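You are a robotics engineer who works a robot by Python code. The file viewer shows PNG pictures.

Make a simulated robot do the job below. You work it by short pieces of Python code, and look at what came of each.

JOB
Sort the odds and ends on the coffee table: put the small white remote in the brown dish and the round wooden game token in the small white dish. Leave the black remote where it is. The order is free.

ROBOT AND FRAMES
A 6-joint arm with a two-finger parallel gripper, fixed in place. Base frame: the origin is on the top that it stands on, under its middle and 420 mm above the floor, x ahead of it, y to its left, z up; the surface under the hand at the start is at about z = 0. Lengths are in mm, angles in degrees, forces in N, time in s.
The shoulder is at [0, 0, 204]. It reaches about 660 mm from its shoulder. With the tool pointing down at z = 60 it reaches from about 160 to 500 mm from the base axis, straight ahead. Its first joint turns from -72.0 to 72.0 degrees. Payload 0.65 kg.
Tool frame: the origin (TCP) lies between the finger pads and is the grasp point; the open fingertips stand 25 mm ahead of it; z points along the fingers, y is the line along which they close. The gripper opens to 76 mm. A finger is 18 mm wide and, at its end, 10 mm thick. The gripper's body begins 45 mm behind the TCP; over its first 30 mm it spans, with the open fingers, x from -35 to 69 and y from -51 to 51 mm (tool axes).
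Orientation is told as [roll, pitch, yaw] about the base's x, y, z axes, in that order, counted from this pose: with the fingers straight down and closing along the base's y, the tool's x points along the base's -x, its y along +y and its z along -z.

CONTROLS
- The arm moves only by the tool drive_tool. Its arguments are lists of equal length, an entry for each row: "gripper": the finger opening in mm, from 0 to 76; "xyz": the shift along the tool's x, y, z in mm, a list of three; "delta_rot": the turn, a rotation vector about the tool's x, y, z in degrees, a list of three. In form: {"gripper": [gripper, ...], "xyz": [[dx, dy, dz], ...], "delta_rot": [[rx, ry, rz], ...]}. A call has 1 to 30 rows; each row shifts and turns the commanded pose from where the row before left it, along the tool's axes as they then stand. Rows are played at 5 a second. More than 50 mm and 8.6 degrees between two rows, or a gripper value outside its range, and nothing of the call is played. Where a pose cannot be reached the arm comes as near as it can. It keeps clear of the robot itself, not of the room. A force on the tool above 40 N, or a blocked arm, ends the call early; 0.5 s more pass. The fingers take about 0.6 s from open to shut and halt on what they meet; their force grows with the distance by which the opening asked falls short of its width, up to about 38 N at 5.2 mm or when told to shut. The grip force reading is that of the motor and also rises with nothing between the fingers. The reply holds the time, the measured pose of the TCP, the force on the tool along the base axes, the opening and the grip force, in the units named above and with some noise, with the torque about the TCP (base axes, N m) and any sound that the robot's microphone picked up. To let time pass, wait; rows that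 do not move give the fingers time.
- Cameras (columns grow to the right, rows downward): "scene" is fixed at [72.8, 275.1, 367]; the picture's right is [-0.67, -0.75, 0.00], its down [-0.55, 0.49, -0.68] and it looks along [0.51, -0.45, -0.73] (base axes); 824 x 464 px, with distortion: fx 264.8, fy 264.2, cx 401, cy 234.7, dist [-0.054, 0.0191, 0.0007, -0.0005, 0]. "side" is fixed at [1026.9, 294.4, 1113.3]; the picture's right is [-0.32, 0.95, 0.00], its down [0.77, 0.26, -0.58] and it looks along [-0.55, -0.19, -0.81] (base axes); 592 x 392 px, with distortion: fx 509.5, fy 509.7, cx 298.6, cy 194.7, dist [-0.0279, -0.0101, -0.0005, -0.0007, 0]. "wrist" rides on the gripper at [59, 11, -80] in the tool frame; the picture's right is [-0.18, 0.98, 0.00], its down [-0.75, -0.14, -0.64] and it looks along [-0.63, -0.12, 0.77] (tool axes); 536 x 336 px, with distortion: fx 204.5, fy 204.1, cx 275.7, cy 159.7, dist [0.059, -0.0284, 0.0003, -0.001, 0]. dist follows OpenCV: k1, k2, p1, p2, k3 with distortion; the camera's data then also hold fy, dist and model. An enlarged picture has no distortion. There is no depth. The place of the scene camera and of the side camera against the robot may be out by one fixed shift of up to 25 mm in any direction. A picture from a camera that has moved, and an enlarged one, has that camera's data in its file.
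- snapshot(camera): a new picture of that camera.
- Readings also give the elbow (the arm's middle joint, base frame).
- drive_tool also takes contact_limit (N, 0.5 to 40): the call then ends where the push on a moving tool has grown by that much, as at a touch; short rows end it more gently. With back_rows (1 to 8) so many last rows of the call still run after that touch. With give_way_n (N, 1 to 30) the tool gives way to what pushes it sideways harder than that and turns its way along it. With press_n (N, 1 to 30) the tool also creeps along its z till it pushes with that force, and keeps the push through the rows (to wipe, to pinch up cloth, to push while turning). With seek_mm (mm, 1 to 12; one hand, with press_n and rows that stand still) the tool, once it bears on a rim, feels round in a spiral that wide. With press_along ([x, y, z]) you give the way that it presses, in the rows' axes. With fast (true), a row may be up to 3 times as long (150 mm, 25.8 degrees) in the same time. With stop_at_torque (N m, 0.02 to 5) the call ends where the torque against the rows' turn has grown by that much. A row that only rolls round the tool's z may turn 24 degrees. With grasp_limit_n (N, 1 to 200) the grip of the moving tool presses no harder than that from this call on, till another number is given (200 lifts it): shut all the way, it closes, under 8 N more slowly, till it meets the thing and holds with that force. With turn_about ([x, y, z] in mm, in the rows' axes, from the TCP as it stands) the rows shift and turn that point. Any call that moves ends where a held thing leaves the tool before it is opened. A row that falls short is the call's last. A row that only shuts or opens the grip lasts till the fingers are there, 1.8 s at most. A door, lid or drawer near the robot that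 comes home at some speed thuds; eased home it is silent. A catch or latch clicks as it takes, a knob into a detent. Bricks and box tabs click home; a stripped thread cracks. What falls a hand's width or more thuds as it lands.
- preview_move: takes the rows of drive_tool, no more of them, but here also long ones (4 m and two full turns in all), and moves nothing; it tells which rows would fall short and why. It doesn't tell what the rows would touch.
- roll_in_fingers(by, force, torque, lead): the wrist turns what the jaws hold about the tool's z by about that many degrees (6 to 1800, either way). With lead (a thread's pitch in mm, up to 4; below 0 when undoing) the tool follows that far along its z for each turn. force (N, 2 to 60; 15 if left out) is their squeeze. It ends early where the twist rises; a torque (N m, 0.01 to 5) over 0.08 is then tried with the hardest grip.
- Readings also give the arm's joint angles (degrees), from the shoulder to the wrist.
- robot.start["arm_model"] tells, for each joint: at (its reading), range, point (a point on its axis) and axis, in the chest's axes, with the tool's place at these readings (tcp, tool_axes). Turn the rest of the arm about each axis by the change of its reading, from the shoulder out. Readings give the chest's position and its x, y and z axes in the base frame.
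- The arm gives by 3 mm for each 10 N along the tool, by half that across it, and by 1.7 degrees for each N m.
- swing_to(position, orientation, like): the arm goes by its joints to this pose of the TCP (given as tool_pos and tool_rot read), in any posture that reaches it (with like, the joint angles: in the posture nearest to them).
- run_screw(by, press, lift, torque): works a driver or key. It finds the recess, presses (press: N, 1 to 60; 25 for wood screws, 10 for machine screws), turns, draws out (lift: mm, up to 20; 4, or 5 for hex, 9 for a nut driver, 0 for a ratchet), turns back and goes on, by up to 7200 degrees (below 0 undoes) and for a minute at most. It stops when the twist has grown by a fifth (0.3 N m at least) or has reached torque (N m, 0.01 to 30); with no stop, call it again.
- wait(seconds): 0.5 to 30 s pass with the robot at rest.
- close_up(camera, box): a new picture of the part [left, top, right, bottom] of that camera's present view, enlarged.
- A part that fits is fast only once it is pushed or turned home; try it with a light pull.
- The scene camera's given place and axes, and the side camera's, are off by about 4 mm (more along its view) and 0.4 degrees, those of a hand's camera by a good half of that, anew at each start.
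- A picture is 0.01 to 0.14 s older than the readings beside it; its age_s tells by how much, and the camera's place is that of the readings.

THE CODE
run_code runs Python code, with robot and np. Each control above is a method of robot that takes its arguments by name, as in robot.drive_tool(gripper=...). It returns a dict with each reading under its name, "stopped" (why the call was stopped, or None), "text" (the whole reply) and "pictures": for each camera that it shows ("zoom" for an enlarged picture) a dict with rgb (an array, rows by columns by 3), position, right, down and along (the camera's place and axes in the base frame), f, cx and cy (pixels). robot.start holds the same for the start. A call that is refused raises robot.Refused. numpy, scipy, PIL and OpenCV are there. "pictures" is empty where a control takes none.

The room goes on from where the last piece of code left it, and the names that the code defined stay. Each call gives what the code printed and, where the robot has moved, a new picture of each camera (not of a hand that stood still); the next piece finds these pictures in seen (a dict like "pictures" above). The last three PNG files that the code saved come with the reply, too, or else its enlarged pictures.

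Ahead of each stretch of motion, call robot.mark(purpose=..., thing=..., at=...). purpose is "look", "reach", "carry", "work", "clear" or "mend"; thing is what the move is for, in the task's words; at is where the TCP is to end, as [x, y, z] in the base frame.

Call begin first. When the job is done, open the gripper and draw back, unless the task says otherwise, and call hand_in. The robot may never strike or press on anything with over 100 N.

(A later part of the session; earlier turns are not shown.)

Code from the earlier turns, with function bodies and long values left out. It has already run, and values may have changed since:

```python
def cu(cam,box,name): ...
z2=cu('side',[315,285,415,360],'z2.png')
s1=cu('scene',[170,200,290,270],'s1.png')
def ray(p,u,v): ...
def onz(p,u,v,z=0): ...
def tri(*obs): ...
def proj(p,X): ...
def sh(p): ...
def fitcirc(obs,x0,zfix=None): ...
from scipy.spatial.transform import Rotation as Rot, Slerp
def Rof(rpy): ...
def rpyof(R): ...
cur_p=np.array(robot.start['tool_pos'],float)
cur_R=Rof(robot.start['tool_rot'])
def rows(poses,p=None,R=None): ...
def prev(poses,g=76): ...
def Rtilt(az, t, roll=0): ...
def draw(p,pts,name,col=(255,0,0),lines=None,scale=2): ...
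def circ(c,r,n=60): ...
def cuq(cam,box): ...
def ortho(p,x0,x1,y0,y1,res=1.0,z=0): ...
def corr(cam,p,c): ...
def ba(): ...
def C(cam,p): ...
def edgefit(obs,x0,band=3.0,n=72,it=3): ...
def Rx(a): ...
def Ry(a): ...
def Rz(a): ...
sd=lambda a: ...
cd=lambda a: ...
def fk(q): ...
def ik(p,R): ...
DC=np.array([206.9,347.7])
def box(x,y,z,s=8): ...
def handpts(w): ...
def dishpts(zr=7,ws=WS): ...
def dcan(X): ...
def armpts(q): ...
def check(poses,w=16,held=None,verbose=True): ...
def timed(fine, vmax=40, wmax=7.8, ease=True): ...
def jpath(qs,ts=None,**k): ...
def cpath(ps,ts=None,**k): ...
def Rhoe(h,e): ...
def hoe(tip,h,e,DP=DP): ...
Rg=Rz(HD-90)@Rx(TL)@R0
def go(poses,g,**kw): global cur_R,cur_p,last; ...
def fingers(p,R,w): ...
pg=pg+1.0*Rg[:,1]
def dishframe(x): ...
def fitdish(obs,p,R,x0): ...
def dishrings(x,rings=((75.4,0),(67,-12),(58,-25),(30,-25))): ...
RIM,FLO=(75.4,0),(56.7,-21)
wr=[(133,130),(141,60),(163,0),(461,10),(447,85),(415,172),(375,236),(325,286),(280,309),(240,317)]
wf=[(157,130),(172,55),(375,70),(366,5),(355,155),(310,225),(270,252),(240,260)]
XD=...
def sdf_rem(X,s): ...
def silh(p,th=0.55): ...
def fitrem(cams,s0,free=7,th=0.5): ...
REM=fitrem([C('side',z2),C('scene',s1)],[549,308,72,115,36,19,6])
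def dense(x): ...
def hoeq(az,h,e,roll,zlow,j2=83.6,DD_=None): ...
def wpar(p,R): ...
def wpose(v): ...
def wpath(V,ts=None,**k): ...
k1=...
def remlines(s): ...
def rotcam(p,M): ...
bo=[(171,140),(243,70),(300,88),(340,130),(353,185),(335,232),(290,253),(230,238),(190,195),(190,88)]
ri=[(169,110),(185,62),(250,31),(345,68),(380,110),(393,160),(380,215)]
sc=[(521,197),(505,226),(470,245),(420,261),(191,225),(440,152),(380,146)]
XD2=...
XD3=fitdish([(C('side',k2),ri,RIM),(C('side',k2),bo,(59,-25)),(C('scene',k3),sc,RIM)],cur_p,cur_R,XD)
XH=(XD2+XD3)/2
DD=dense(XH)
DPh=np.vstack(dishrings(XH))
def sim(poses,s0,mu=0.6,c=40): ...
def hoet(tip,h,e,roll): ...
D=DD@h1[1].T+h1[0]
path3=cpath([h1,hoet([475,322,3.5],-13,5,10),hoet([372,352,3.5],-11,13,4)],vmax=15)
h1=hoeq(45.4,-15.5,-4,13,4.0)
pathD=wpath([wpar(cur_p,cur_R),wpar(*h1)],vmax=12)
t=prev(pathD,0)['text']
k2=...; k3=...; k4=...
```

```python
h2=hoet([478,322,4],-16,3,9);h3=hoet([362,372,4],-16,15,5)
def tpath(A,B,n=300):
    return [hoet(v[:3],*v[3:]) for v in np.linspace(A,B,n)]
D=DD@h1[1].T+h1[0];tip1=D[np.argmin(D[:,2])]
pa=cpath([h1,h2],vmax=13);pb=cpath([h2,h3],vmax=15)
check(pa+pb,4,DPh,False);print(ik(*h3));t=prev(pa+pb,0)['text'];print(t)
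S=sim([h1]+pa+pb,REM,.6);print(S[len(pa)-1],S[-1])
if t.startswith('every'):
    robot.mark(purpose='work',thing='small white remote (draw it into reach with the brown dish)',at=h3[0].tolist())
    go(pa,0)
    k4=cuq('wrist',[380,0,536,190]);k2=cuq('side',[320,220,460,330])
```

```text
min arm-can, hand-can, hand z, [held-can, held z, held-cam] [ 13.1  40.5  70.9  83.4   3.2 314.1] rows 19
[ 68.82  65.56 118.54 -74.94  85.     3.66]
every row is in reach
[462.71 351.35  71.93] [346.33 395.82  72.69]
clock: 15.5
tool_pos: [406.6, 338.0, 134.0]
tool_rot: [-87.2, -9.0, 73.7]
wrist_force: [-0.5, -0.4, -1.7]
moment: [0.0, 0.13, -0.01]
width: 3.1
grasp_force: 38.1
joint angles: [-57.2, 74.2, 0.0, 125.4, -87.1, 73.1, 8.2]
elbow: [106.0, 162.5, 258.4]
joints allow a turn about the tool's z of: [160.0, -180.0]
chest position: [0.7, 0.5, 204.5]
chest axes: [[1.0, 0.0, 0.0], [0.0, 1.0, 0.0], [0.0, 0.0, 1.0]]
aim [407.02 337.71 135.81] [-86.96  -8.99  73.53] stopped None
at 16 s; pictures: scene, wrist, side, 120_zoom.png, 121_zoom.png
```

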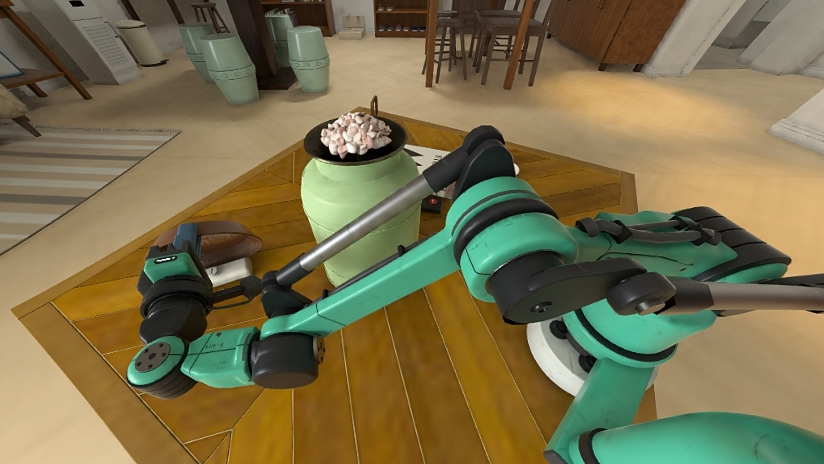

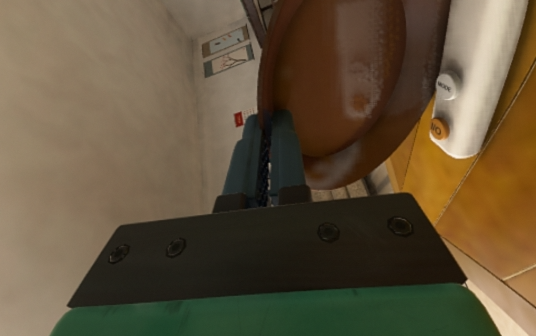

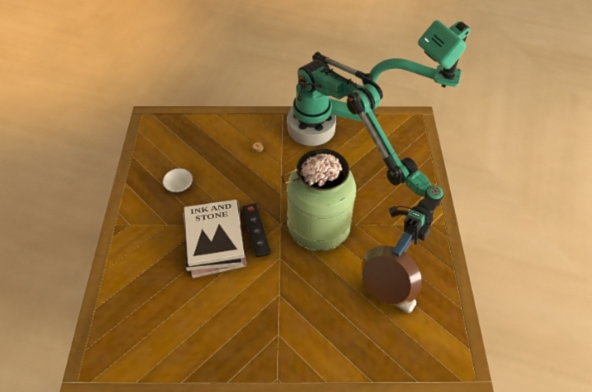

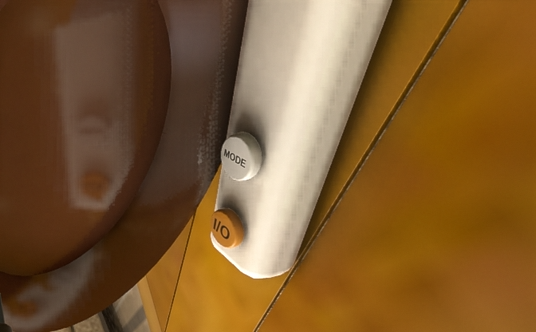

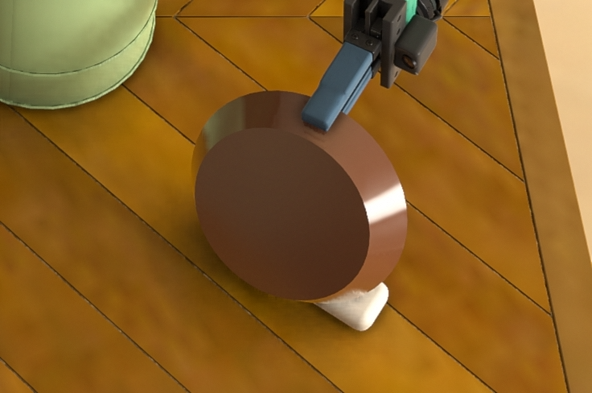

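```python
m_=onz(C('wrist',k4),236,157,23.6);i_=onz(C('wrist',k4),221,228,23.6);print(m_,i_,np.degrees(np.arctan2(*(i_-m_)[[1,0]])))
h3=hoet([358,362,4.5],-16,18,5)
pb=cpath([h2,h3],vmax=15)
check(pb,4,DPh,False);print(ik(*h3));t=prev(pb,0)['text'];print(t)
if t.startswith('every'):
    robot.mark(purpose='work',thing='small white remote (draw it into reach with the brown dish)',at=h3[0].tolist())
    go(pb,0)
    k4=cuq('wrist',[380,0,536,190]);k2=cuq('side',[330,180,470,290])
```

```text
[460.29 347.97  23.6 ] [471.81 380.95  23.6 ] 70.74164520430367
min arm-can, hand-can, hand z, [held-can, held z, held-cam] [ 84.4  73.5  93.   79.3   3.  313. ] rows 9
[ 67.55  60.78 119.84 -71.89  83.87   3.  ]
every row is in reach
clock: 17.7
tool_pos: [322.4, 370.1, 150.5]
tool_rot: [-71.9, -4.7, 72.3]
wrist_force: [0.0, -0.1, -2.9]
moment: [0.04, 0.02, 0.0]
width: 3.1
grasp_force: 37.9
joint angles: [-67.6, 61.2, 0.0, 119.8, -71.9, 84.1, 2.9]
elbow: [69.0, 161.0, 300.6]
joints allow a turn about the tool's z of: [170.0, -170.0]
chest position: [0.7, 0.5, 204.5]
chest axes: [[1.0, 0.0, 0.0], [0.0, 1.0, 0.0], [0.0, 0.0, 1.0]]
aim [322.83 370.57 150.82] [-71.94  -4.75  72.45] stopped None
at 18 s; pictures: scene, wrist, side, 125_zoom.png, 126_zoom.png
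```

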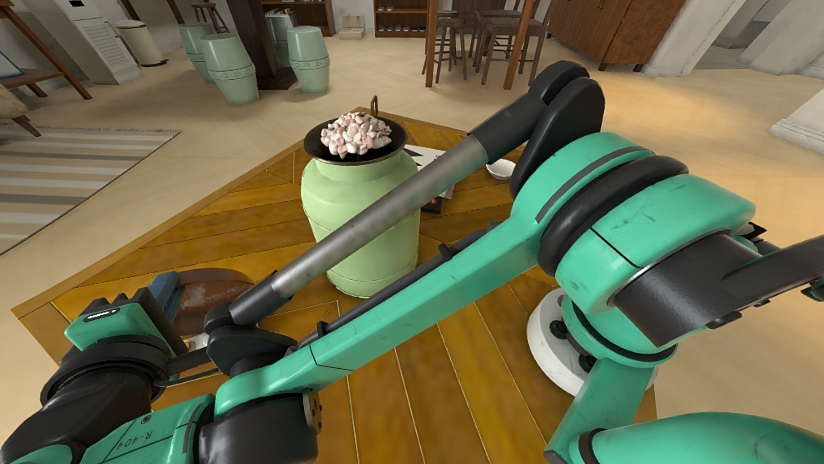

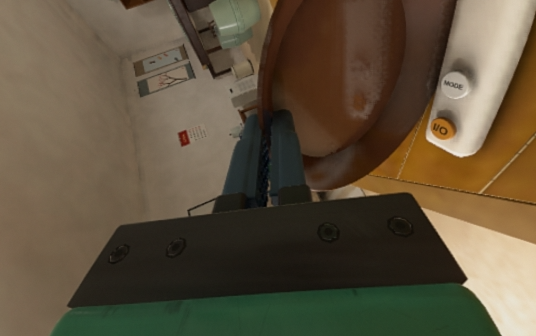

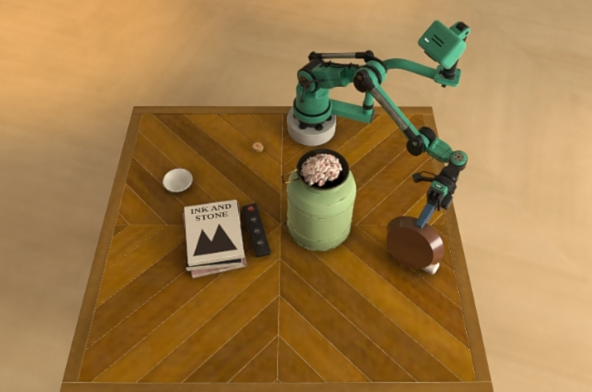

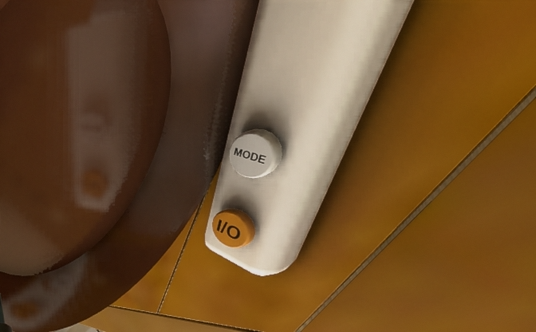

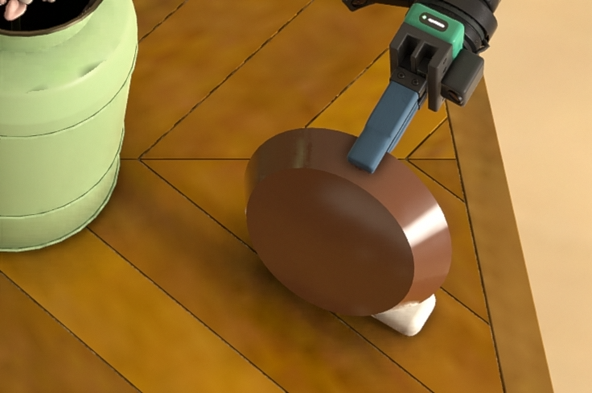

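```python
m_=onz(C('wrist',k4),250,155,23.6);i_=onz(C('wrist',k4),229,229,23.6);psi=np.degrees(np.arctan2(*(i_-m_)[[1,0]]));print(m_,i_,psi)
REM2=np.r_[m_[:2],psi,REM[3:]]
for tl in (10,14,18):
    R=Rtilt(psi,tl);p=np.r_[m_[:2],10]-17*R[:,2];print(tl,ik(p,R),dcan(armpts(ik(p,R))))
# level placing pose for the dish
XP=0.65*XD+0.35*XH;XP[4]=XD[4]+0.3;XP[1:3]=XD[1:3]
c_,B_=dishframe(XP);n_=Rg@B_[:,2];ax=np.cross(n_,[0,0,1]);print('tilt at grasp',n_)
Rp=Rot.from_rotvec(ax/np.linalg.norm(ax)*np.arcsin(np.linalg.norm(ax))).as_matrix()@Rg
pp=np.r_[DC+[0,1],25]-Rp@c_;print('place',pp,rpyof(Rp),ik(pp,Rp),'grasp',pg)
up=hoet([372,358,42],-16,20,5)
print(wpar(cur_p,cur_R),wpar(*up),wpar(pp+[3,8,18],Rp))
pathR=wpath([wpar(cur_p,cur_R),wpar(*up),[57,455,335,-35,-2,52],[52,385,305,4,0,18],wpar(pp+[2,5,18],Rp)],[0,0.7,2,3,4.2],vmax=30,wmax=7)
check(pathR,4,DPh);print([round(float(sdf_rem(DPh@R.T+p,REM2).min()),1) for p,R in pathR]);t=prev(pathR+[(pp,Rp)],0)['text'];print(t)
print('arm to scene cam',[int(np.linalg.norm(armpts(ik(p,R))-[65,280,380],axis=1).min()) for p,R in [(cur_p,cur_R)]+pathR])
```

```text
[344.12 383.42  23.6 ] [354.14 416.37  23.6 ] 73.07578803321168
10 [ 46.51  77.29 106.79   4.51  81.06 -26.92] 33.13348886268292
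14 [ 45.84  72.47 112.54   6.51  77.58 -27.95] 24.76822185458841
18 [ 45.14  69.02 117.25   8.65  74.16 -29.14] 17.455241749594485
tilt at grasp [-0.05 -0.    1.  ]
place [207.56 272.67  31.94] [31.59  2.96 -4.01] [ 41.61  36.81 162.73  25.06  69.9   41.95] grasp [201.56 271.36  32.6 ]
[ 67.55 448.04 202.12 -71.94  -4.75  72.45] [ 64.83 450.98 246.27 -69.93  -4.7   72.29] [ 42.41 286.79 191.15  31.59   2.96  -4.01]
[327. 370. 160.] [ 67.  59. 118. -72.  83.   3.] [138.2 116.2 130.7  86.6  13.6 309.5]
[335. 367. 178.] [ 66.  57. 114. -71.  82.   2.] [135.1 113.6 149.3  84.9  30.8 304.1]
[348. 360. 201.] [ 64.  53. 107. -67.  81.   1.] [135.8 111.6 176.6  79.4  52.1 298.6]
[350. 350. 209.] [ 62.  52. 101. -60.  83.   1.] [134.7 111.7 185.6  71.8  58.3 293. ]
[347. 342. 211.] [ 61.  51.  96. -54.  85.   1.] [132.9 110.3 186.6  67.5  60.9 286.9]
[342. 335. 211.] [ 59.  51.  93. -48.  87.   1.] [132.4 108.4 184.9  67.3  62.3 280.3]
[336. 330. 208.] [ 58.  51.  90. -42.  89.   3.] [131.6 106.7 180.8  69.7  62.6 273.8]
[328. 327. 201.] [ 57.  51.  89. -36.  91.   5.] [129.1 100.4 173.7  73.5  61.2 268.3]
[318. 325. 192.] [ 56.  50.  90. -31.  92.   7.] [124.   95.9 163.7  79.3  57.8 263.9]
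[304. 321. 182.] [ 56.  47.  92. -25.  93.  11.] [118.4  92.7 154.2  85.5  55.4 258.4]
[290. 318. 173.] [ 55.  44.  95. -20.  94.  15.] [112.6  91.9 145.4  92.8  51.9 252.9]
[275. 316. 165.] [ 55.  41.  99. -14.  94.  19.] [106.8  89.4 137.4 100.9  49.8 248.2]
[261. 315. 157.] [ 54.  38. 102.  -9.  93.  24.] [101.3  84.5 130.4 109.3  49.3 244.7]
[249. 315. 150.] [ 53.  34. 105.  -4.  92.  28.] [ 95.9  82.6 124.3 117.3  50.3 242.5]
[239. 315. 144.] [ 53.  31. 109.   0.  89.  32.] [ 89.5  80.5 118.5 122.1  52.4 241.8]
[231. 314. 137.] [ 52.  29. 113.   5.  87.  35.] [ 80.6  76.  110.4 124.6  55.1 243. ]
[225. 312. 127.] [ 50.  26. 118.   9.  83.  38.] [ 69.4  68.4 100.1 125.   56.3 247.5]
[221. 309. 115.] [ 49.  24. 124.  13.  80.  40.] [ 60.1  57.5  87.2 122.9  55.  255.4]
[217. 303.  98.] [ 47.  24. 132.  17.  76.  42.] [ 57.7  47.   70.4 117.4  50.3 267.2]
[214. 292.  76.] [ 45.  26. 144.  21.  72.  43.] [ 41.9  32.   47.5 107.5  39.6 284.2]
[211. 282.  58.] [ 43.  29. 152.  24.  70.  43.] [ 26.4  19.6  30.3  99.2  27.9 297. ]
[210. 278.  50.] [ 42.  31. 157.  25.  70.  42.] [ 18.7  15.4  21.9  95.2  20.4 303.3]
min arm-can, hand-can, hand z, [held-can, held z, held-cam] [ 18.7  15.4  21.9  67.3  13.6 241.8] rows 22
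[5.0, 19.3, 38.6, 39.8, 40.8, 42.3, 46.7, 48.8, 49.9, 55.5, 62.5, 69.2, 75.2, 80.1, 83.7, 85.2, 83.2, 77.5, 67.8, 54.4, 44.2, 40.1]
every row is in reach
arm to scene cam [81, 82, 85, 79, 70, 70, 74, 79, 84, 87, 86, 84, 82, 80, 80, 83, 89, 98, 110, 128, 154, 159, 156]
at 18 s; pictures: scene, wrist, side
```

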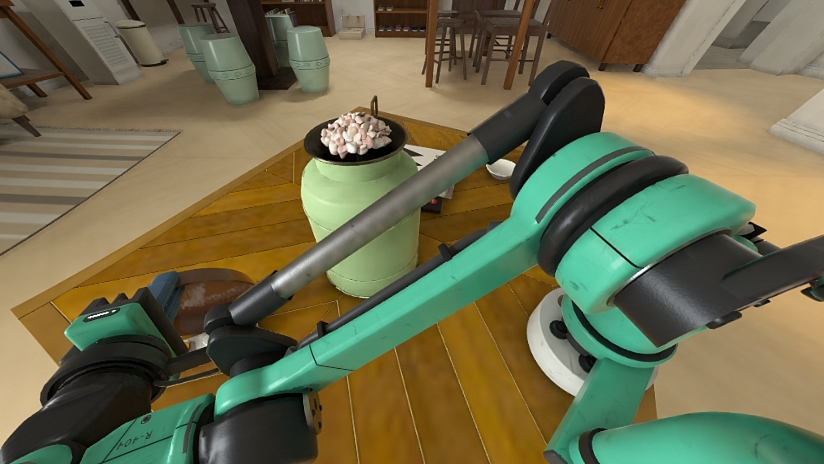

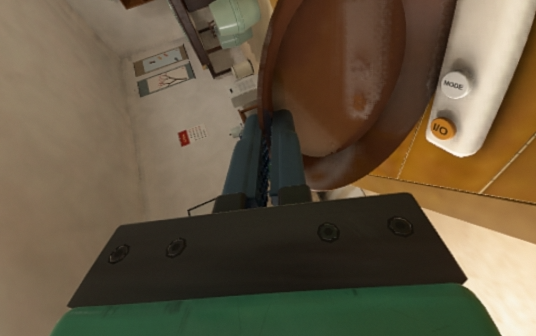

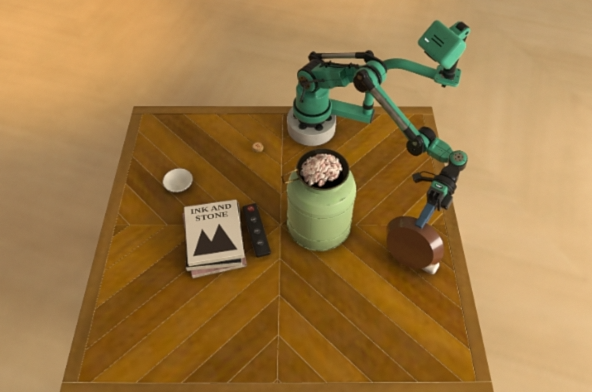

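```python
pp=pp+[-2,1,0]
pathR=wpath([wpar(cur_p,cur_R),wpar(*up),[57,455,330,-35,-2,52],[52,385,300,4,0,18],wpar(pp+[1,3,12],Rp)],[0,0.7,2,3,4.2],vmax=30,wmax=7)
check(pathR,4,DPh,False);t=prev(pathR+[(pp,Rp)],0)['text'];print(t)
if t.startswith('every'):
    robot.mark(purpose='carry',thing='brown dish (back to its place)',at=pp.tolist())
    r=go(pathR,0)
    if r['stopped'] is None:
        r=go([(pp+[0,1,7],Rp),(pp+[0,0,3.5],Rp),(pp+[0,0,1.5],Rp),(pp+[0,0,-0.3],Rp)],0,contact_limit=2.5)
    k1=cuq('wrist',[200,0,480,200]);k3=cuq('scene',[80,280,400,464])
```

```text
min arm-can, hand-can, hand z, [held-can, held z, held-cam] [ 17.9  17.4  15.9  67.4  13.5 246.4] rows 22
every row is in reach
clock: 22.6
tool_pos: [204.1, 276.8, 43.4]
tool_rot: [31.4, 2.7, -4.0]
wrist_force: [0.5, 0.6, -2.2]
moment: [-0.17, 0.01, 0.01]
width: 3.3
grasp_force: 38.1
joint angles: [-42.7, 32.9, 0.0, 159.2, 24.5, 69.4, 42.9]
elbow: [82.4, 72.7, 370.6]
joints allow a turn about the tool's z of: [130.0, -210.0]
chest position: [0.7, 0.5, 204.5]
chest axes: [[1.0, 0.0, 0.0], [0.0, 1.0, 0.0], [0.0, 0.0, 1.0]]
aim [206.56 276.67  43.94] [31.59  2.96 -4.01] stopped None
clock: 24.0
tool_pos: [204.2, 274.0, 32.9]
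tool_rot: [31.4, 3.1, -3.9]
wrist_force: [0.1, -0.4, -2.4]
moment: [-0.2, 0.01, 0.0]
width: 3.3
grasp_force: 38.1
joint angles: [-42.2, 36.3, 0.0, 162.4, 24.9, 69.9, 42.5]
elbow: [89.3, 82.0, 367.0]
joints allow a turn about the tool's z of: [130.0, -210.0]
chest position: [0.7, 0.5, 204.5]
chest axes: [[1.0, 0.0, 0.0], [0.0, 1.0, 0.0], [0.0, 0.0, 1.0]]
stopped in row 4: the force on the tool changed by as much as was asked; the commanded pose now lies on the row's line, as far along as the tool got
aim [205.56 273.67  31.64] [31.59  2.96 -4.01] stopped stopped in row 4: the force on the tool changed by as much as was asked; the commanded pose now lies on the row's line, as far along as the tool got
at 24 s; pictures: scene, wrist, side, 133_zoom.png, 134_zoom.png
```

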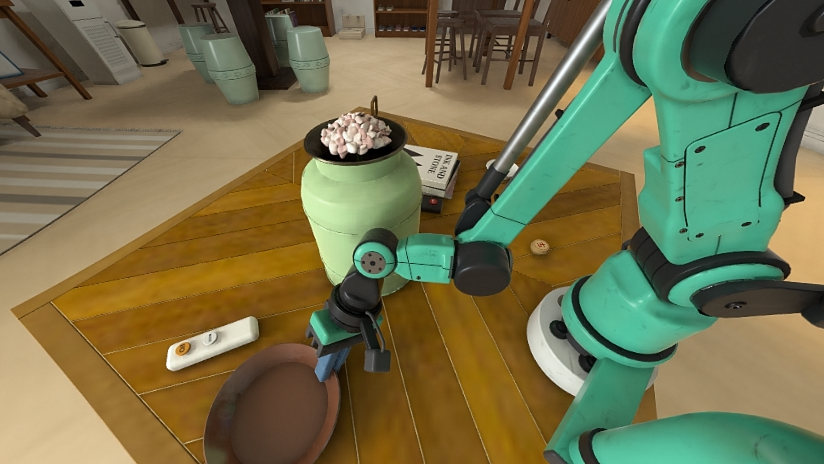

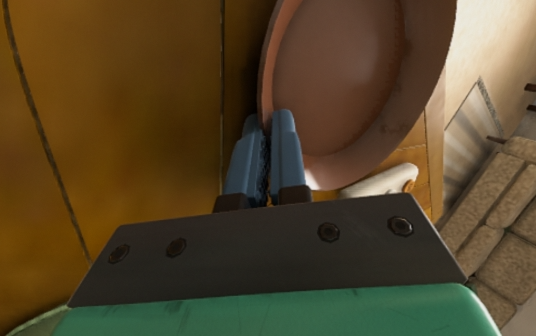

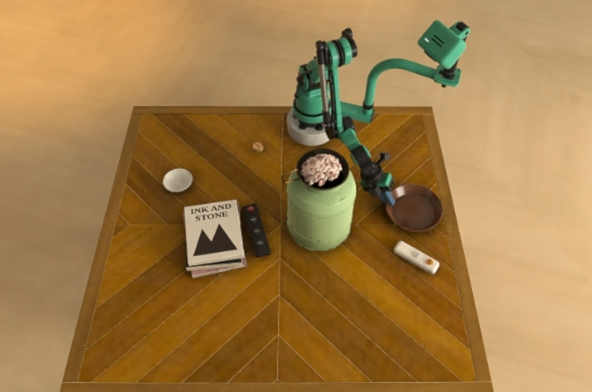

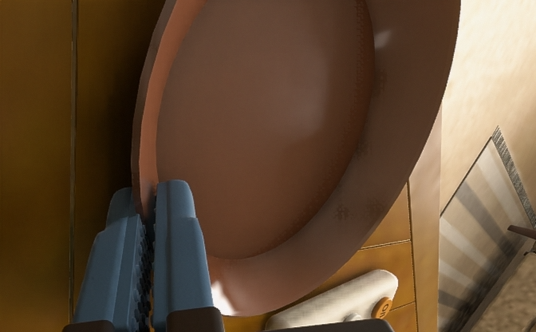

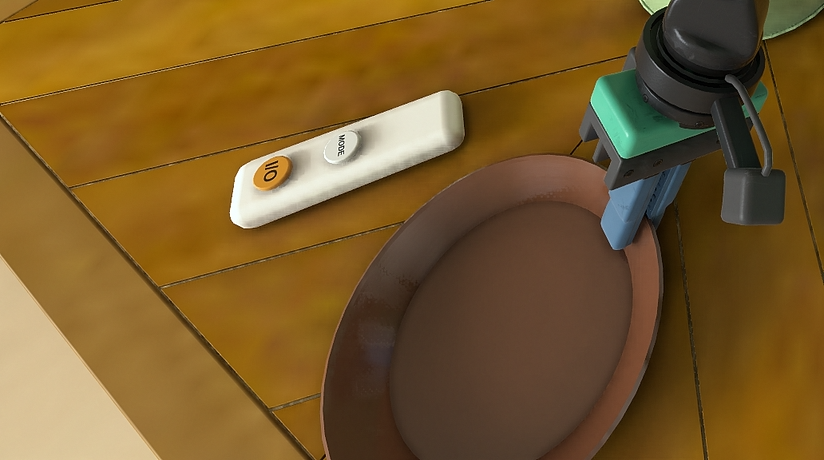

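```python
n1=cuq('side',[375,228,465,288]);n2=cuq('scene',[150,300,280,385])
REM2=fitrem([C('side',n1),C('scene',n2)],REM2,free=3)
Rr=Rtilt(REM2[2],12);pr=np.r_[REM2[:2],10]-18.5*Rr[:,2];print('grasp',pr,ik(pr,Rr),(handpts(52)@Rr.T+pr)[:,2].min())
rel=(cur_p+[0,0,-0.7],cur_R);out=(rel[0]-30*cur_R[:,2],cur_R)
prer=pr-42*Rr[:,2]
pathG=wpath([wpar(*rel),wpar(*out),[48,375,250,17,-4,32],wpar(prer,Rr)],[0,0.6,1.7,3],vmax=34,wmax=8)
gs=[]
for p,R in pathG:
    gs.append(float(np.interp(np.linalg.norm(p-rel[0]),[45,110],[14,52])))
check(pathG,gs);print(gs);t=prev(pathG+[(pr,Rr)],30)['text'];print(t)
mc=min(min(dcan(armpts(ik(p,R))),dcan(handpts(w)@R.T+p)) for (p,R),w in zip(pathG,gs))
if t.startswith('every') and mc>11 and np.linalg.norm(REM2[:2]-m_[:2])<6:
    robot.mark(purpose='clear',thing='brown dish',at=out[0].tolist())
    r=go([rel,rel,rel],14)
    if r['width']>11:
        robot.mark(purpose='reach',thing='small white remote',at=pr.tolist())
        go(pathG,gs)
```

```text
remote [341.76 385.35  73.15] 0.14001696232337313
grasp [340.64 381.67  28.1 ] [ 46.52  74.18 109.9    5.44  79.29 -27.15] 1.77083537787043
[203. 266.  39.] [ 41.  34. 162.  25.  70.  41.] [11.8 15.9  8.2]
[205. 258.  58.] [ 40.  26. 157.  26.  71.  40.] [15.3 14.5 27.5]
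[207. 272.  74.] [ 42.  24. 147.  24.  74.  36.] [27.7 20.  43.4]
[210. 286.  81.] [ 44.  25. 141.  22.  76.  32.] [38.7 30.  50.4]
[215. 299.  87.] [ 46.  27. 136.  20.  78.  27.] [46.9 44.6 55. ]
[221. 312.  91.] [ 47.  30. 131.  18.  80.  22.] [48.3 57.7 58. ]
[231. 324.  92.] [ 48.  34. 127.  16.  81.  16.] [50.7 66.3 59.2]
[245. 331.  90.] [ 48.  38. 124.  14.  82.   9.] [50.6 67.9 57.5]
[261. 339.  88.] [ 48.  42. 121.  12.  83.   2.] [50.3 73.3 55.8]
[278. 348.  86.] [ 48.  47. 117.  10.  83.  -5.] [48.8 73.8 54.4]
[297. 357.  82.] [ 47.  52. 114.   8.  82. -12.] [46.  68.7 52.4]
[317. 365.  77.] [ 47.  58. 110.   6.  81. -20.] [42.3 67.1 48.8]
[331. 371.  72.] [ 46.  62. 108.   6.  80. -25.] [39.2 68.1 45.2]
[338. 373.  69.] [ 46.  65. 107.   6.  79. -28.] [37.1 69.2 42.9]
min arm-can, hand-can, hand z, [held-can, held z, held-cam] [11.8 14.5  8.2] rows 14
[14.0, 14.0, 14.0, 17.313537380289223, 23.369436693473595, 29.680407203650432, 35.724960113316186, 40.96910029772017, 47.97700748902182, 52.0, 52.0, 52.0, 52.0, 52.0]
every row is in reach
clock: 25.2
tool_pos: [204.5, 274.7, 32.0]
tool_rot: [31.4, 3.1, -3.9]
wrist_force: [-0.2, -0.1, -0.2]
mean force: [-0.12, 0.06, -0.01]
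moment: [0.02, 0.0, 0.02]
width: 14.4
grasp_force: 0.0
joint angles: [-42.2, 36.7, 0.0, 162.7, 24.9, 69.9, 42.5]
elbow: [88.9, 80.3, 365.9]
joints allow a turn about the tool's z of: [130.0, -210.0]
chest position: [0.7, 0.5, 204.5]
chest axes: [[1.0, 0.0, 0.0], [0.0, 1.0, 0.0], [0.0, 0.0, 1.0]]
aim [204.2 274.   32.2] [31.4  3.1 -3.9] stopped None
clock: 28.6
tool_pos: [340.9, 374.0, 69.8]
tool_rot: [-0.3, -12.3, 73.2]
wrist_force: [-0.4, 0.2, -0.1]
moment: [-0.04, 0.05, -0.02]
width: 52.4
grasp_force: 0.1
joint angles: [-45.9, 64.7, 0.0, 106.7, 5.5, 79.0, -27.7]
elbow: [127.0, 128.5, 290.3]
joints allow a turn about the tool's z of: [200.0, -140.0]
chest position: [0.7, 0.5, 204.5]
chest axes: [[1.0, 0.0, 0.0], [0.0, 1.0, 0.0], [0.0, 0.0, 1.0]]
aim [338.11 373.31  69.18] [ -0.   -12.    73.15] stopped None
at 29 s; pictures: scene, wrist, side, 136_zoom.png, 137_zoom.png
```

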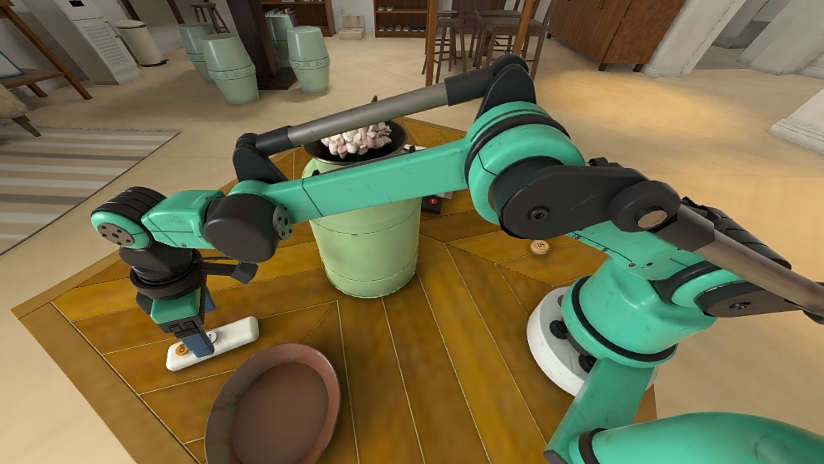

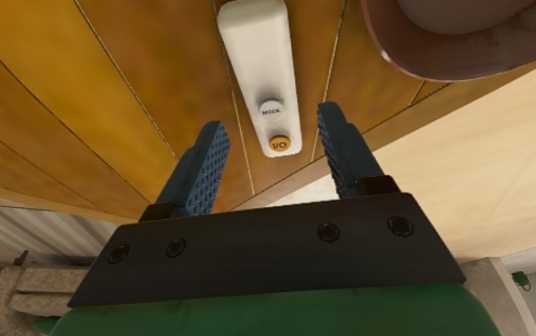

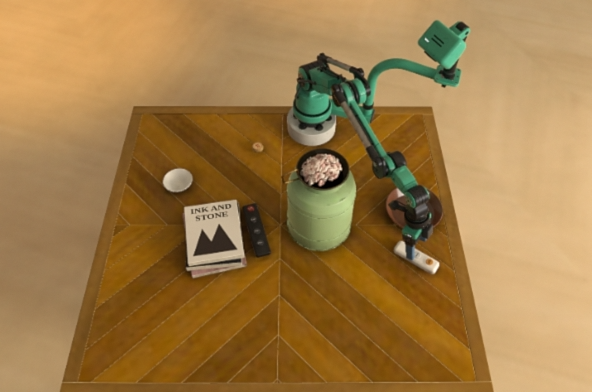

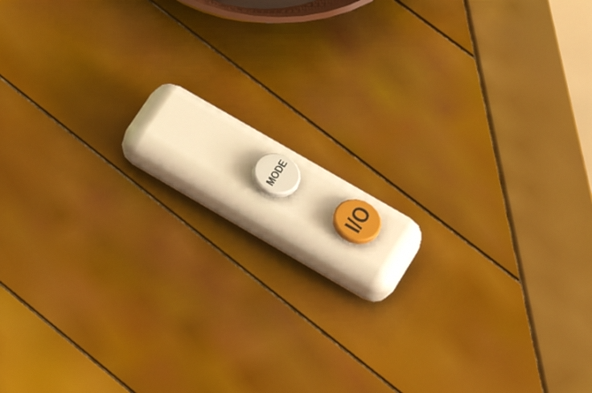

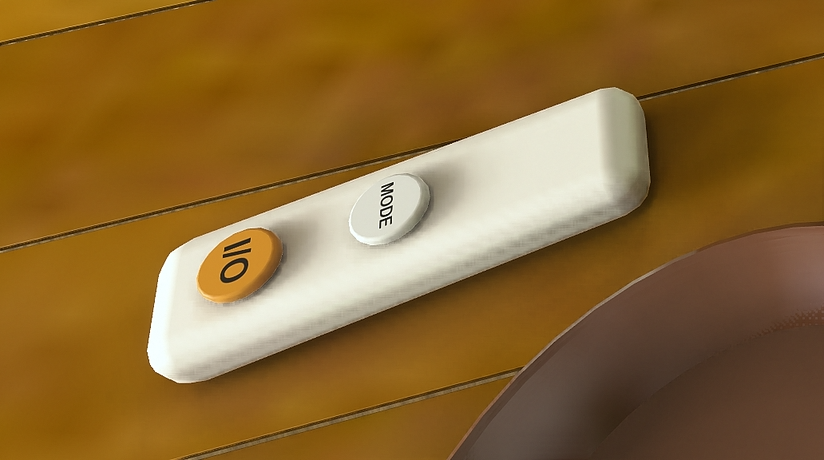

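```python
cur_p=cur_p+[1.4,-0.3,0]
wv=C('wrist',seen['wrist']);print('MODE by wrist',onz(wv,271,111.5,23.6),onz(wv,280.5,145,23.6))
obs=[C('scene',cuq('scene',[180,310,400,464])),C('wrist',cuq('wrist',[350,0,536,100]))]
rim2,e_=edgefit(obs,[206,349,25,75.4],4);print('rim now',rim2,e_)
print('scene only',fitcirc([(C('scene',seen['scene']),[(288,343.5),(340.5,393),(204.5,440)])],[206,349,25,75.4],25))
r=go([(pr-26*Rr[:,2],Rr),(pr-11*Rr[:,2],Rr),(pr-5*Rr[:,2],Rr)],52)
r=go([(pr,Rr)],52,contact_limit=4)
if r['stopped'] is None:
    go([(pr,Rr)],0,grasp_limit_n=16)
k1=cuq('wrist',[180,0,380,200])
```

```text
MODE by wrist [344.84 382.76  23.6 ] [354.03 416.15  23.6 ]
rim now [205.09 351.43  21.94  75.74] 0.5841575291981798
scene only (array([203.4, 351. ,  25. ,  75. ]), array([ 0., -0., -0.]))
clock: 29.6
tool_pos: [340.9, 379.8, 33.1]
tool_rot: [0.0, -12.2, 73.1]
wrist_force: [1.3, -0.2, -0.1]
moment: [-0.02, 0.0, 0.0]
width: 52.4
grasp_force: 0.1
joint angles: [-46.4, 72.4, 0.0, 110.1, 5.5, 79.0, -27.2]
elbow: [128.9, 139.6, 266.8]
joints allow a turn about the tool's z of: [200.0, -140.0]
chest position: [0.7, 0.5, 204.5]
chest axes: [[1.0, 0.0, 0.0], [0.0, 1.0, 0.0], [0.0, 0.0, 1.0]]
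aim [340.34 380.67  32.99] [  0.   -12.    73.15] stopped None
clock: 30.3
tool_pos: [339.7, 381.9, 27.8]
tool_rot: [0.0, -12.2, 73.1]
wrist_force: [-0.5, -0.5, -0.1]
moment: [-0.01, 0.01, -0.02]
width: 52.4
grasp_force: 0.0
joint angles: [-46.5, 73.6, 0.0, 110.6, 5.4, 79.0, -27.1]
elbow: [132.8, 137.7, 263.1]
joints allow a turn about the tool's z of: [200.0, -140.0]
chest position: [0.7, 0.5, 204.5]
chest axes: [[1.0, 0.0, 0.0], [0.0, 1.0, 0.0], [0.0, 0.0, 1.0]]
aim [340.64 381.67  28.1 ] [  0.   -12.    73.15] stopped None
clock: 31.7
tool_pos: [339.7, 381.9, 27.7]
tool_rot: [0.0, -12.2, 73.1]
wrist_force: [0.6, -0.3, -0.7]
mean force: [0.04, -0.06, -0.01]
moment: [0.01, -0.01, -0.06]
width: 35.7
grasp_force: 15.8
joint angles: [-46.5, 73.5, 0.0, 110.7, 5.5, 79.0, -27.1]
elbow: [132.8, 137.7, 263.1]
joints allow a turn about the tool's z of: [200.0, -140.0]
chest position: [0.7, 0.5, 204.5]
chest axes: [[1.0, 0.0, 0.0], [0.0, 1.0, 0.0], [0.0, 0.0, 1.0]]
aim [340.64 381.67  28.1 ] [  0.   -12.    73.15] stopped None
at 32 s; pictures: scene, wrist, side, 142_zoom.png, 143_zoom.png, 147_zoom.png
```

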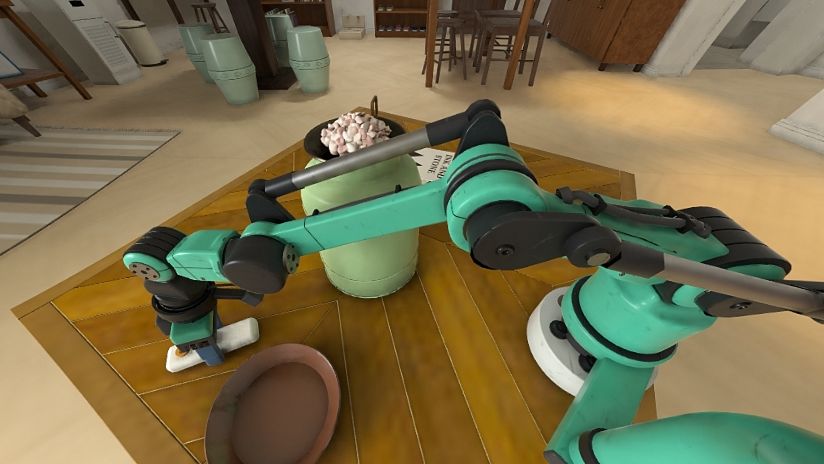

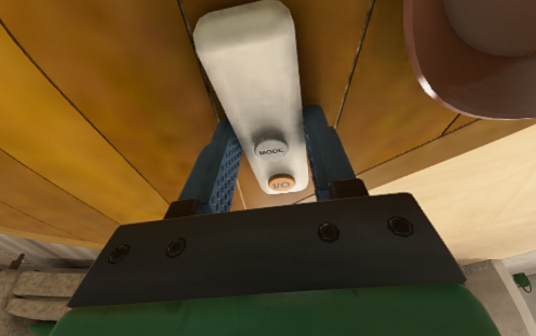

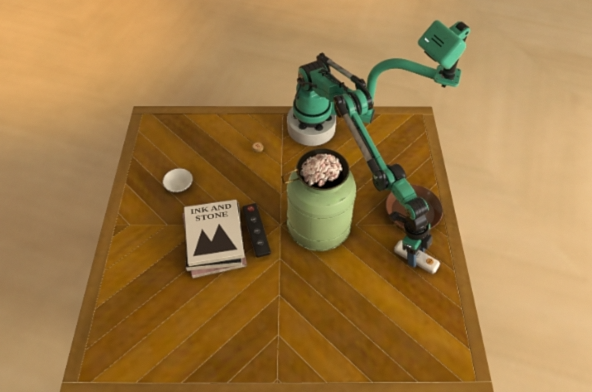

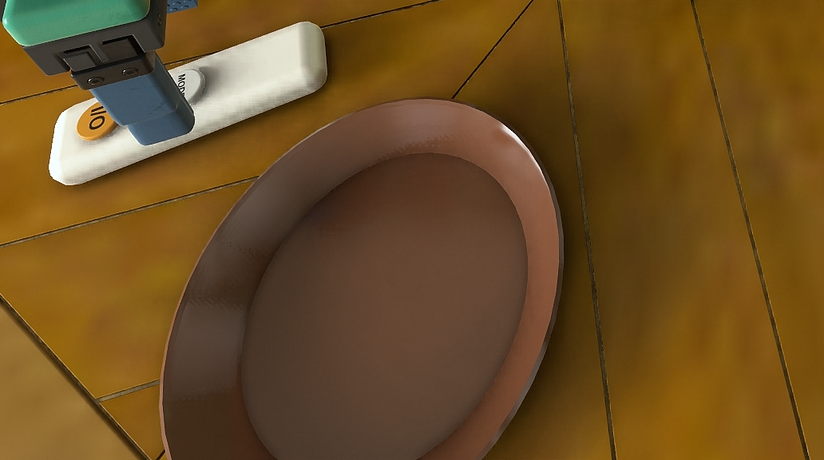

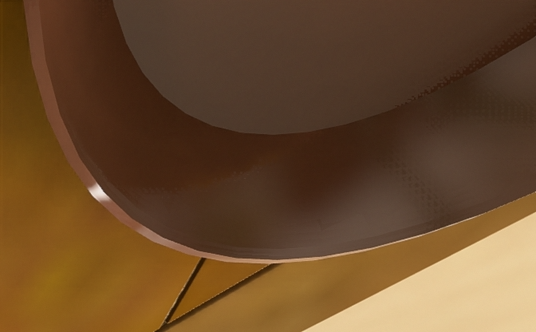

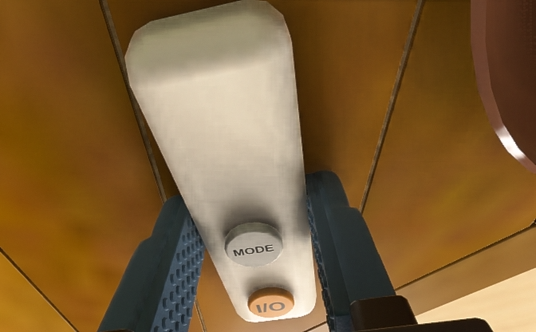

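```python
DC2=np.array([204.8,350.8])
off=Rr.T@(np.r_[REM2[:2]-0.5*np.array([cd(73),sd(73)]),0]-pr)
Rq=Rtilt(62,12);pq=np.r_[DC2,3.0]-Rq@off;print(pq,ik(pq,Rq))
RP=(box((-57,57),(-18,18),(0,20))@Rz(REM2[2]).T+np.r_[REM2[:2],0]-pr)@Rr
pathC=cpath([(pr,Rr),(pr+[-10,-3,36],Rr),((pr+pq)/2+[0,0,46],Rtilt(67,12)),(pq+[4,1,32],Rq),(pq+[0,0,9],Rq)],[0,1,2,3,3.7],vmax=30)
check(pathC,36,RP);t=prev(pathC+[(pq,Rq)],36)['text'];print(t)
if t.startswith('every'):
    robot.mark(purpose='carry',thing='small white remote',at=pq.tolist())
    r=go(pathC,0)
    k1=cuq('wrist',[80,0,480,230]);k3=cuq('scene',[180,310,400,464]);k2=cuq('side',[360,160,470,245])
```

```text
[203.23 347.84  31.1 ] [ 59.49  44.43 140.07   0.53  78.01  -2.57]
[340. 382.  37.] [ 47.  73. 109.   5.  79. -27.] [ 30.7  77.4  10.8 119.3   9.1 393.4]
[336. 380.  55.] [ 47.  68. 108.   5.  79. -27.] [ 34.9  76.2  28.6 117.7  26.9 376.4]
[316. 375.  70.] [ 48.  59. 111.   5.  79. -24.] [ 45.7  73.5  43.8 111.7  42.  351.5]
[289. 369.  75.] [ 51.  52. 117.   4.  79. -19.] [ 56.1  77.   48.3 108.4  46.5 331.8]
[263. 362.  75.] [ 53.  46. 122.   3.  78. -13.] [ 67.2  86.2  48.9 109.8  47.2 316.9]
[236. 356.  72.] [ 56.  41. 127.   2.  78.  -8.] [ 77.7  99.6  45.8 115.3  44.1 307.2]
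[210. 350.  65.] [ 59.  38. 132.   1.  78.  -4.] [ 88.3 110.3  39.1 124.4  37.4 303.2]
[204. 348.  49.] [ 59.  41. 136.   1.  78.  -3.] [ 88.3 112.   22.9 127.   21.2 316.4]
[203. 348.  40.] [ 59.  42. 138.   1.  78.  -3.] [ 87.9 112.1  13.8 127.2  12.  325. ]
min arm-can, hand-can, hand z, [held-can, held z, held-cam] [ 30.7  73.5  10.8 108.4   9.1 303.2] rows 9
every row is in reach
clock: 33.9
tool_pos: [201.9, 346.7, 40.4]
tool_rot: [0.1, -12.0, 61.9]
wrist_force: [0.3, -0.5, -0.3]
moment: [-0.02, 0.02, 0.06]
width: 35.7
grasp_force: 15.3
joint angles: [-59.5, 42.2, 0.0, 138.4, 0.6, 78.0, -2.4]
elbow: [66.0, 119.9, 350.2]
joints allow a turn about the tool's z of: [170.0, -170.0]
chest position: [0.7, 0.5, 204.5]
chest axes: [[1.0, 0.0, 0.0], [0.0, 1.0, 0.0], [0.0, 0.0, 1.0]]
aim [203.23 347.84  40.1 ] [  0. -12.  62.] stopped None
at 34 s; pictures: scene, wrist, side, 151_zoom.png, 152_zoom.png, 153_zoom.png
```

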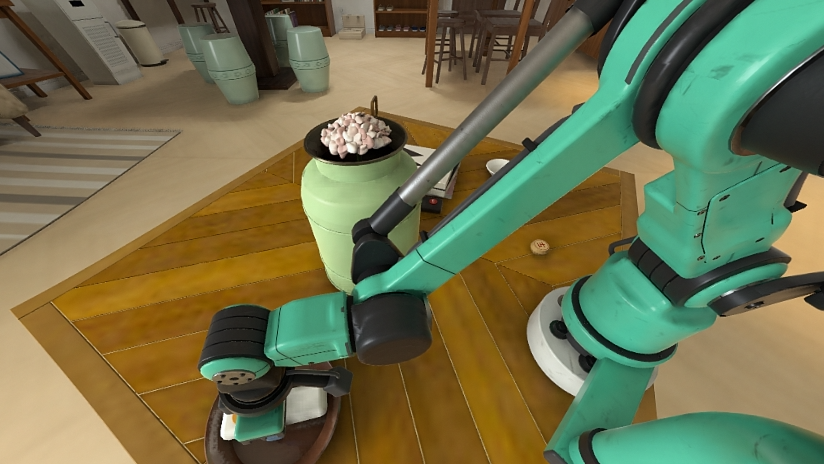

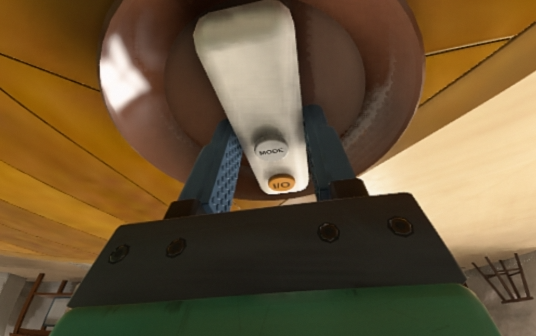

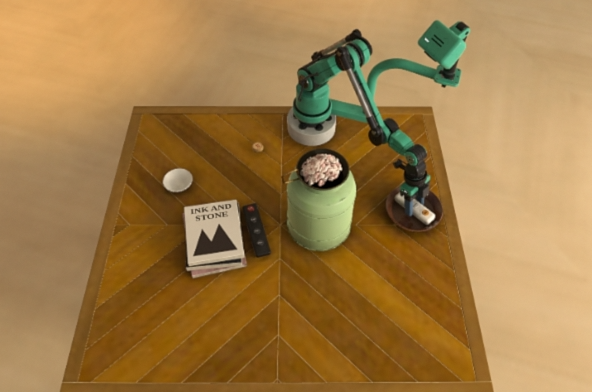

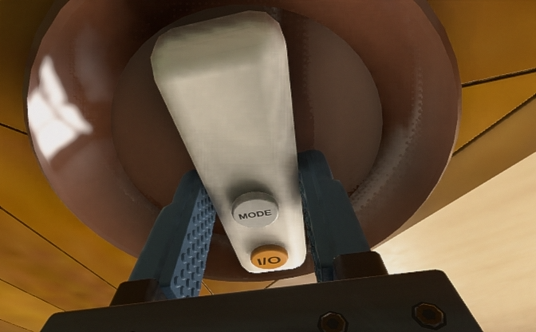

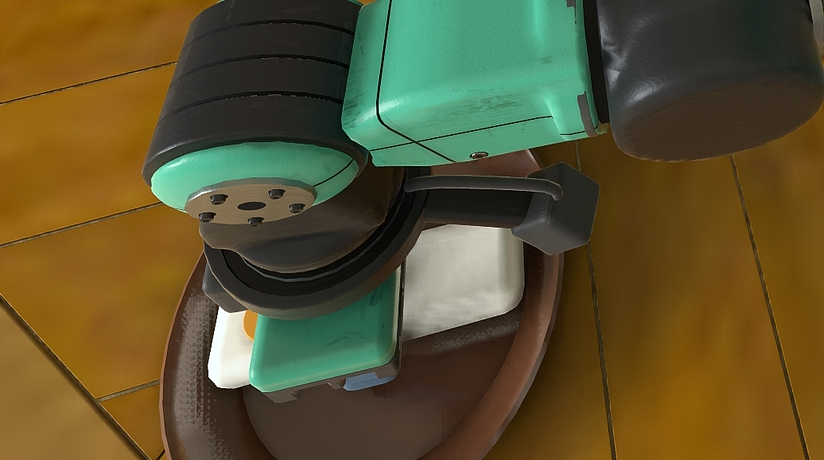

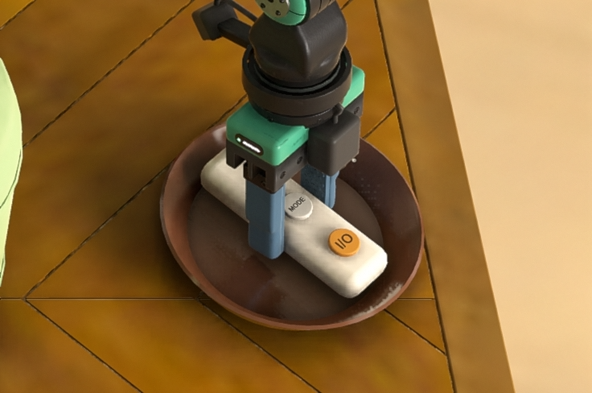

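```python
cs_=C('side',k2);m_=onz(cs_,298,203,35.8);dc,_=fitcirc([(cs_,[(160,212),(425,238),(300,330),(208,131),(380,152),(200,292)])],[205,351,25,75],25);print(m_,dc)
cw=C('wrist',k1);m2=onz(cw,255,215,35.8);dc2,_=fitcirc([(cw,[(26,110),(462,90),(75,235),(420,200),(50,0),(425,0)])],[205,351,25,75],25);print(m2,dc2)
d_=np.clip(((dc[:2]-m_[:2])+(dc2[:2]-m2[:2]))/2,-3,3);print('shift',d_)
pq2=pq+np.r_[d_*0.8,0]
r=go([(pq2+[0,0,4],Rq),(pq2+[0,0,1.5],Rq),(pq2+[0,0,-0.3],Rq)],0,contact_limit=2.5)
robot.mark(purpose='clear',thing='small white remote',at=(pq2+[0,0,60]).tolist())
r=go([(cur_p,cur_R)],50)
k1=cuq('wrist',[80,0,480,230]);t1=cuq('scene',[500,220,580,275]);t2=cuq('side',[228,126,288,166])
```

```text
[201.04 351.35  35.8 ] [205.5 350.6  25.   75.2]
[204.38 349.36  35.8 ] [210.  349.6  23.4  77.5]
shift [ 3.   -0.26]
clock: 34.8
tool_pos: [204.5, 348.1, 39.6]
tool_rot: [0.1, -12.0, 61.9]
wrist_force: [-0.5, -0.7, -0.6]
moment: [0.0, -0.01, 0.01]
width: 35.7
grasp_force: 15.6
joint angles: [-59.4, 42.6, 0.0, 138.2, 0.6, 78.0, -2.6]
elbow: [69.1, 121.3, 352.5]
joints allow a turn about the tool's z of: [170.0, -170.0]
chest position: [0.7, 0.5, 204.5]
chest axes: [[1.0, 0.0, 0.0], [0.0, 1.0, 0.0], [0.0, 0.0, 1.0]]
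stopped in row 2: the force on the tool changed by as much as was asked; the commanded pose now lies on the row's line, as far along as the tool got
aim [205.63 347.64  30.8 ] [  0. -12.  62.] stopped stopped in row 2: the force on the tool changed by as much as was asked; the commanded pose now lies on the row's line, as far along as the tool got
clock: 35.5
tool_pos: [205.3, 347.7, 39.2]
tool_rot: [0.1, -12.0, 61.9]
wrist_force: [-0.1, 0.6, 0.3]
mean force: [-0.17, 0.21, -0.78]
moment: [0.03, 0.0, 0.05]
width: 50.4
grasp_force: 0.1
joint angles: [-59.2, 42.8, 0.0, 138.1, 0.7, 78.0, -2.8]
elbow: [71.6, 117.4, 350.7]
joints allow a turn about the tool's z of: [170.0, -170.0]
chest position: [0.7, 0.5, 204.5]
chest axes: [[1.0, 0.0, 0.0], [0.0, 1.0, 0.0], [0.0, 0.0, 1.0]]
aim [204.5 348.1  39.6] [  0.1 -12.   61.9] stopped None
at 36 s; pictures: scene, wrist, side, 157_zoom.png, 158_zoom.png, 159_zoom.png
```

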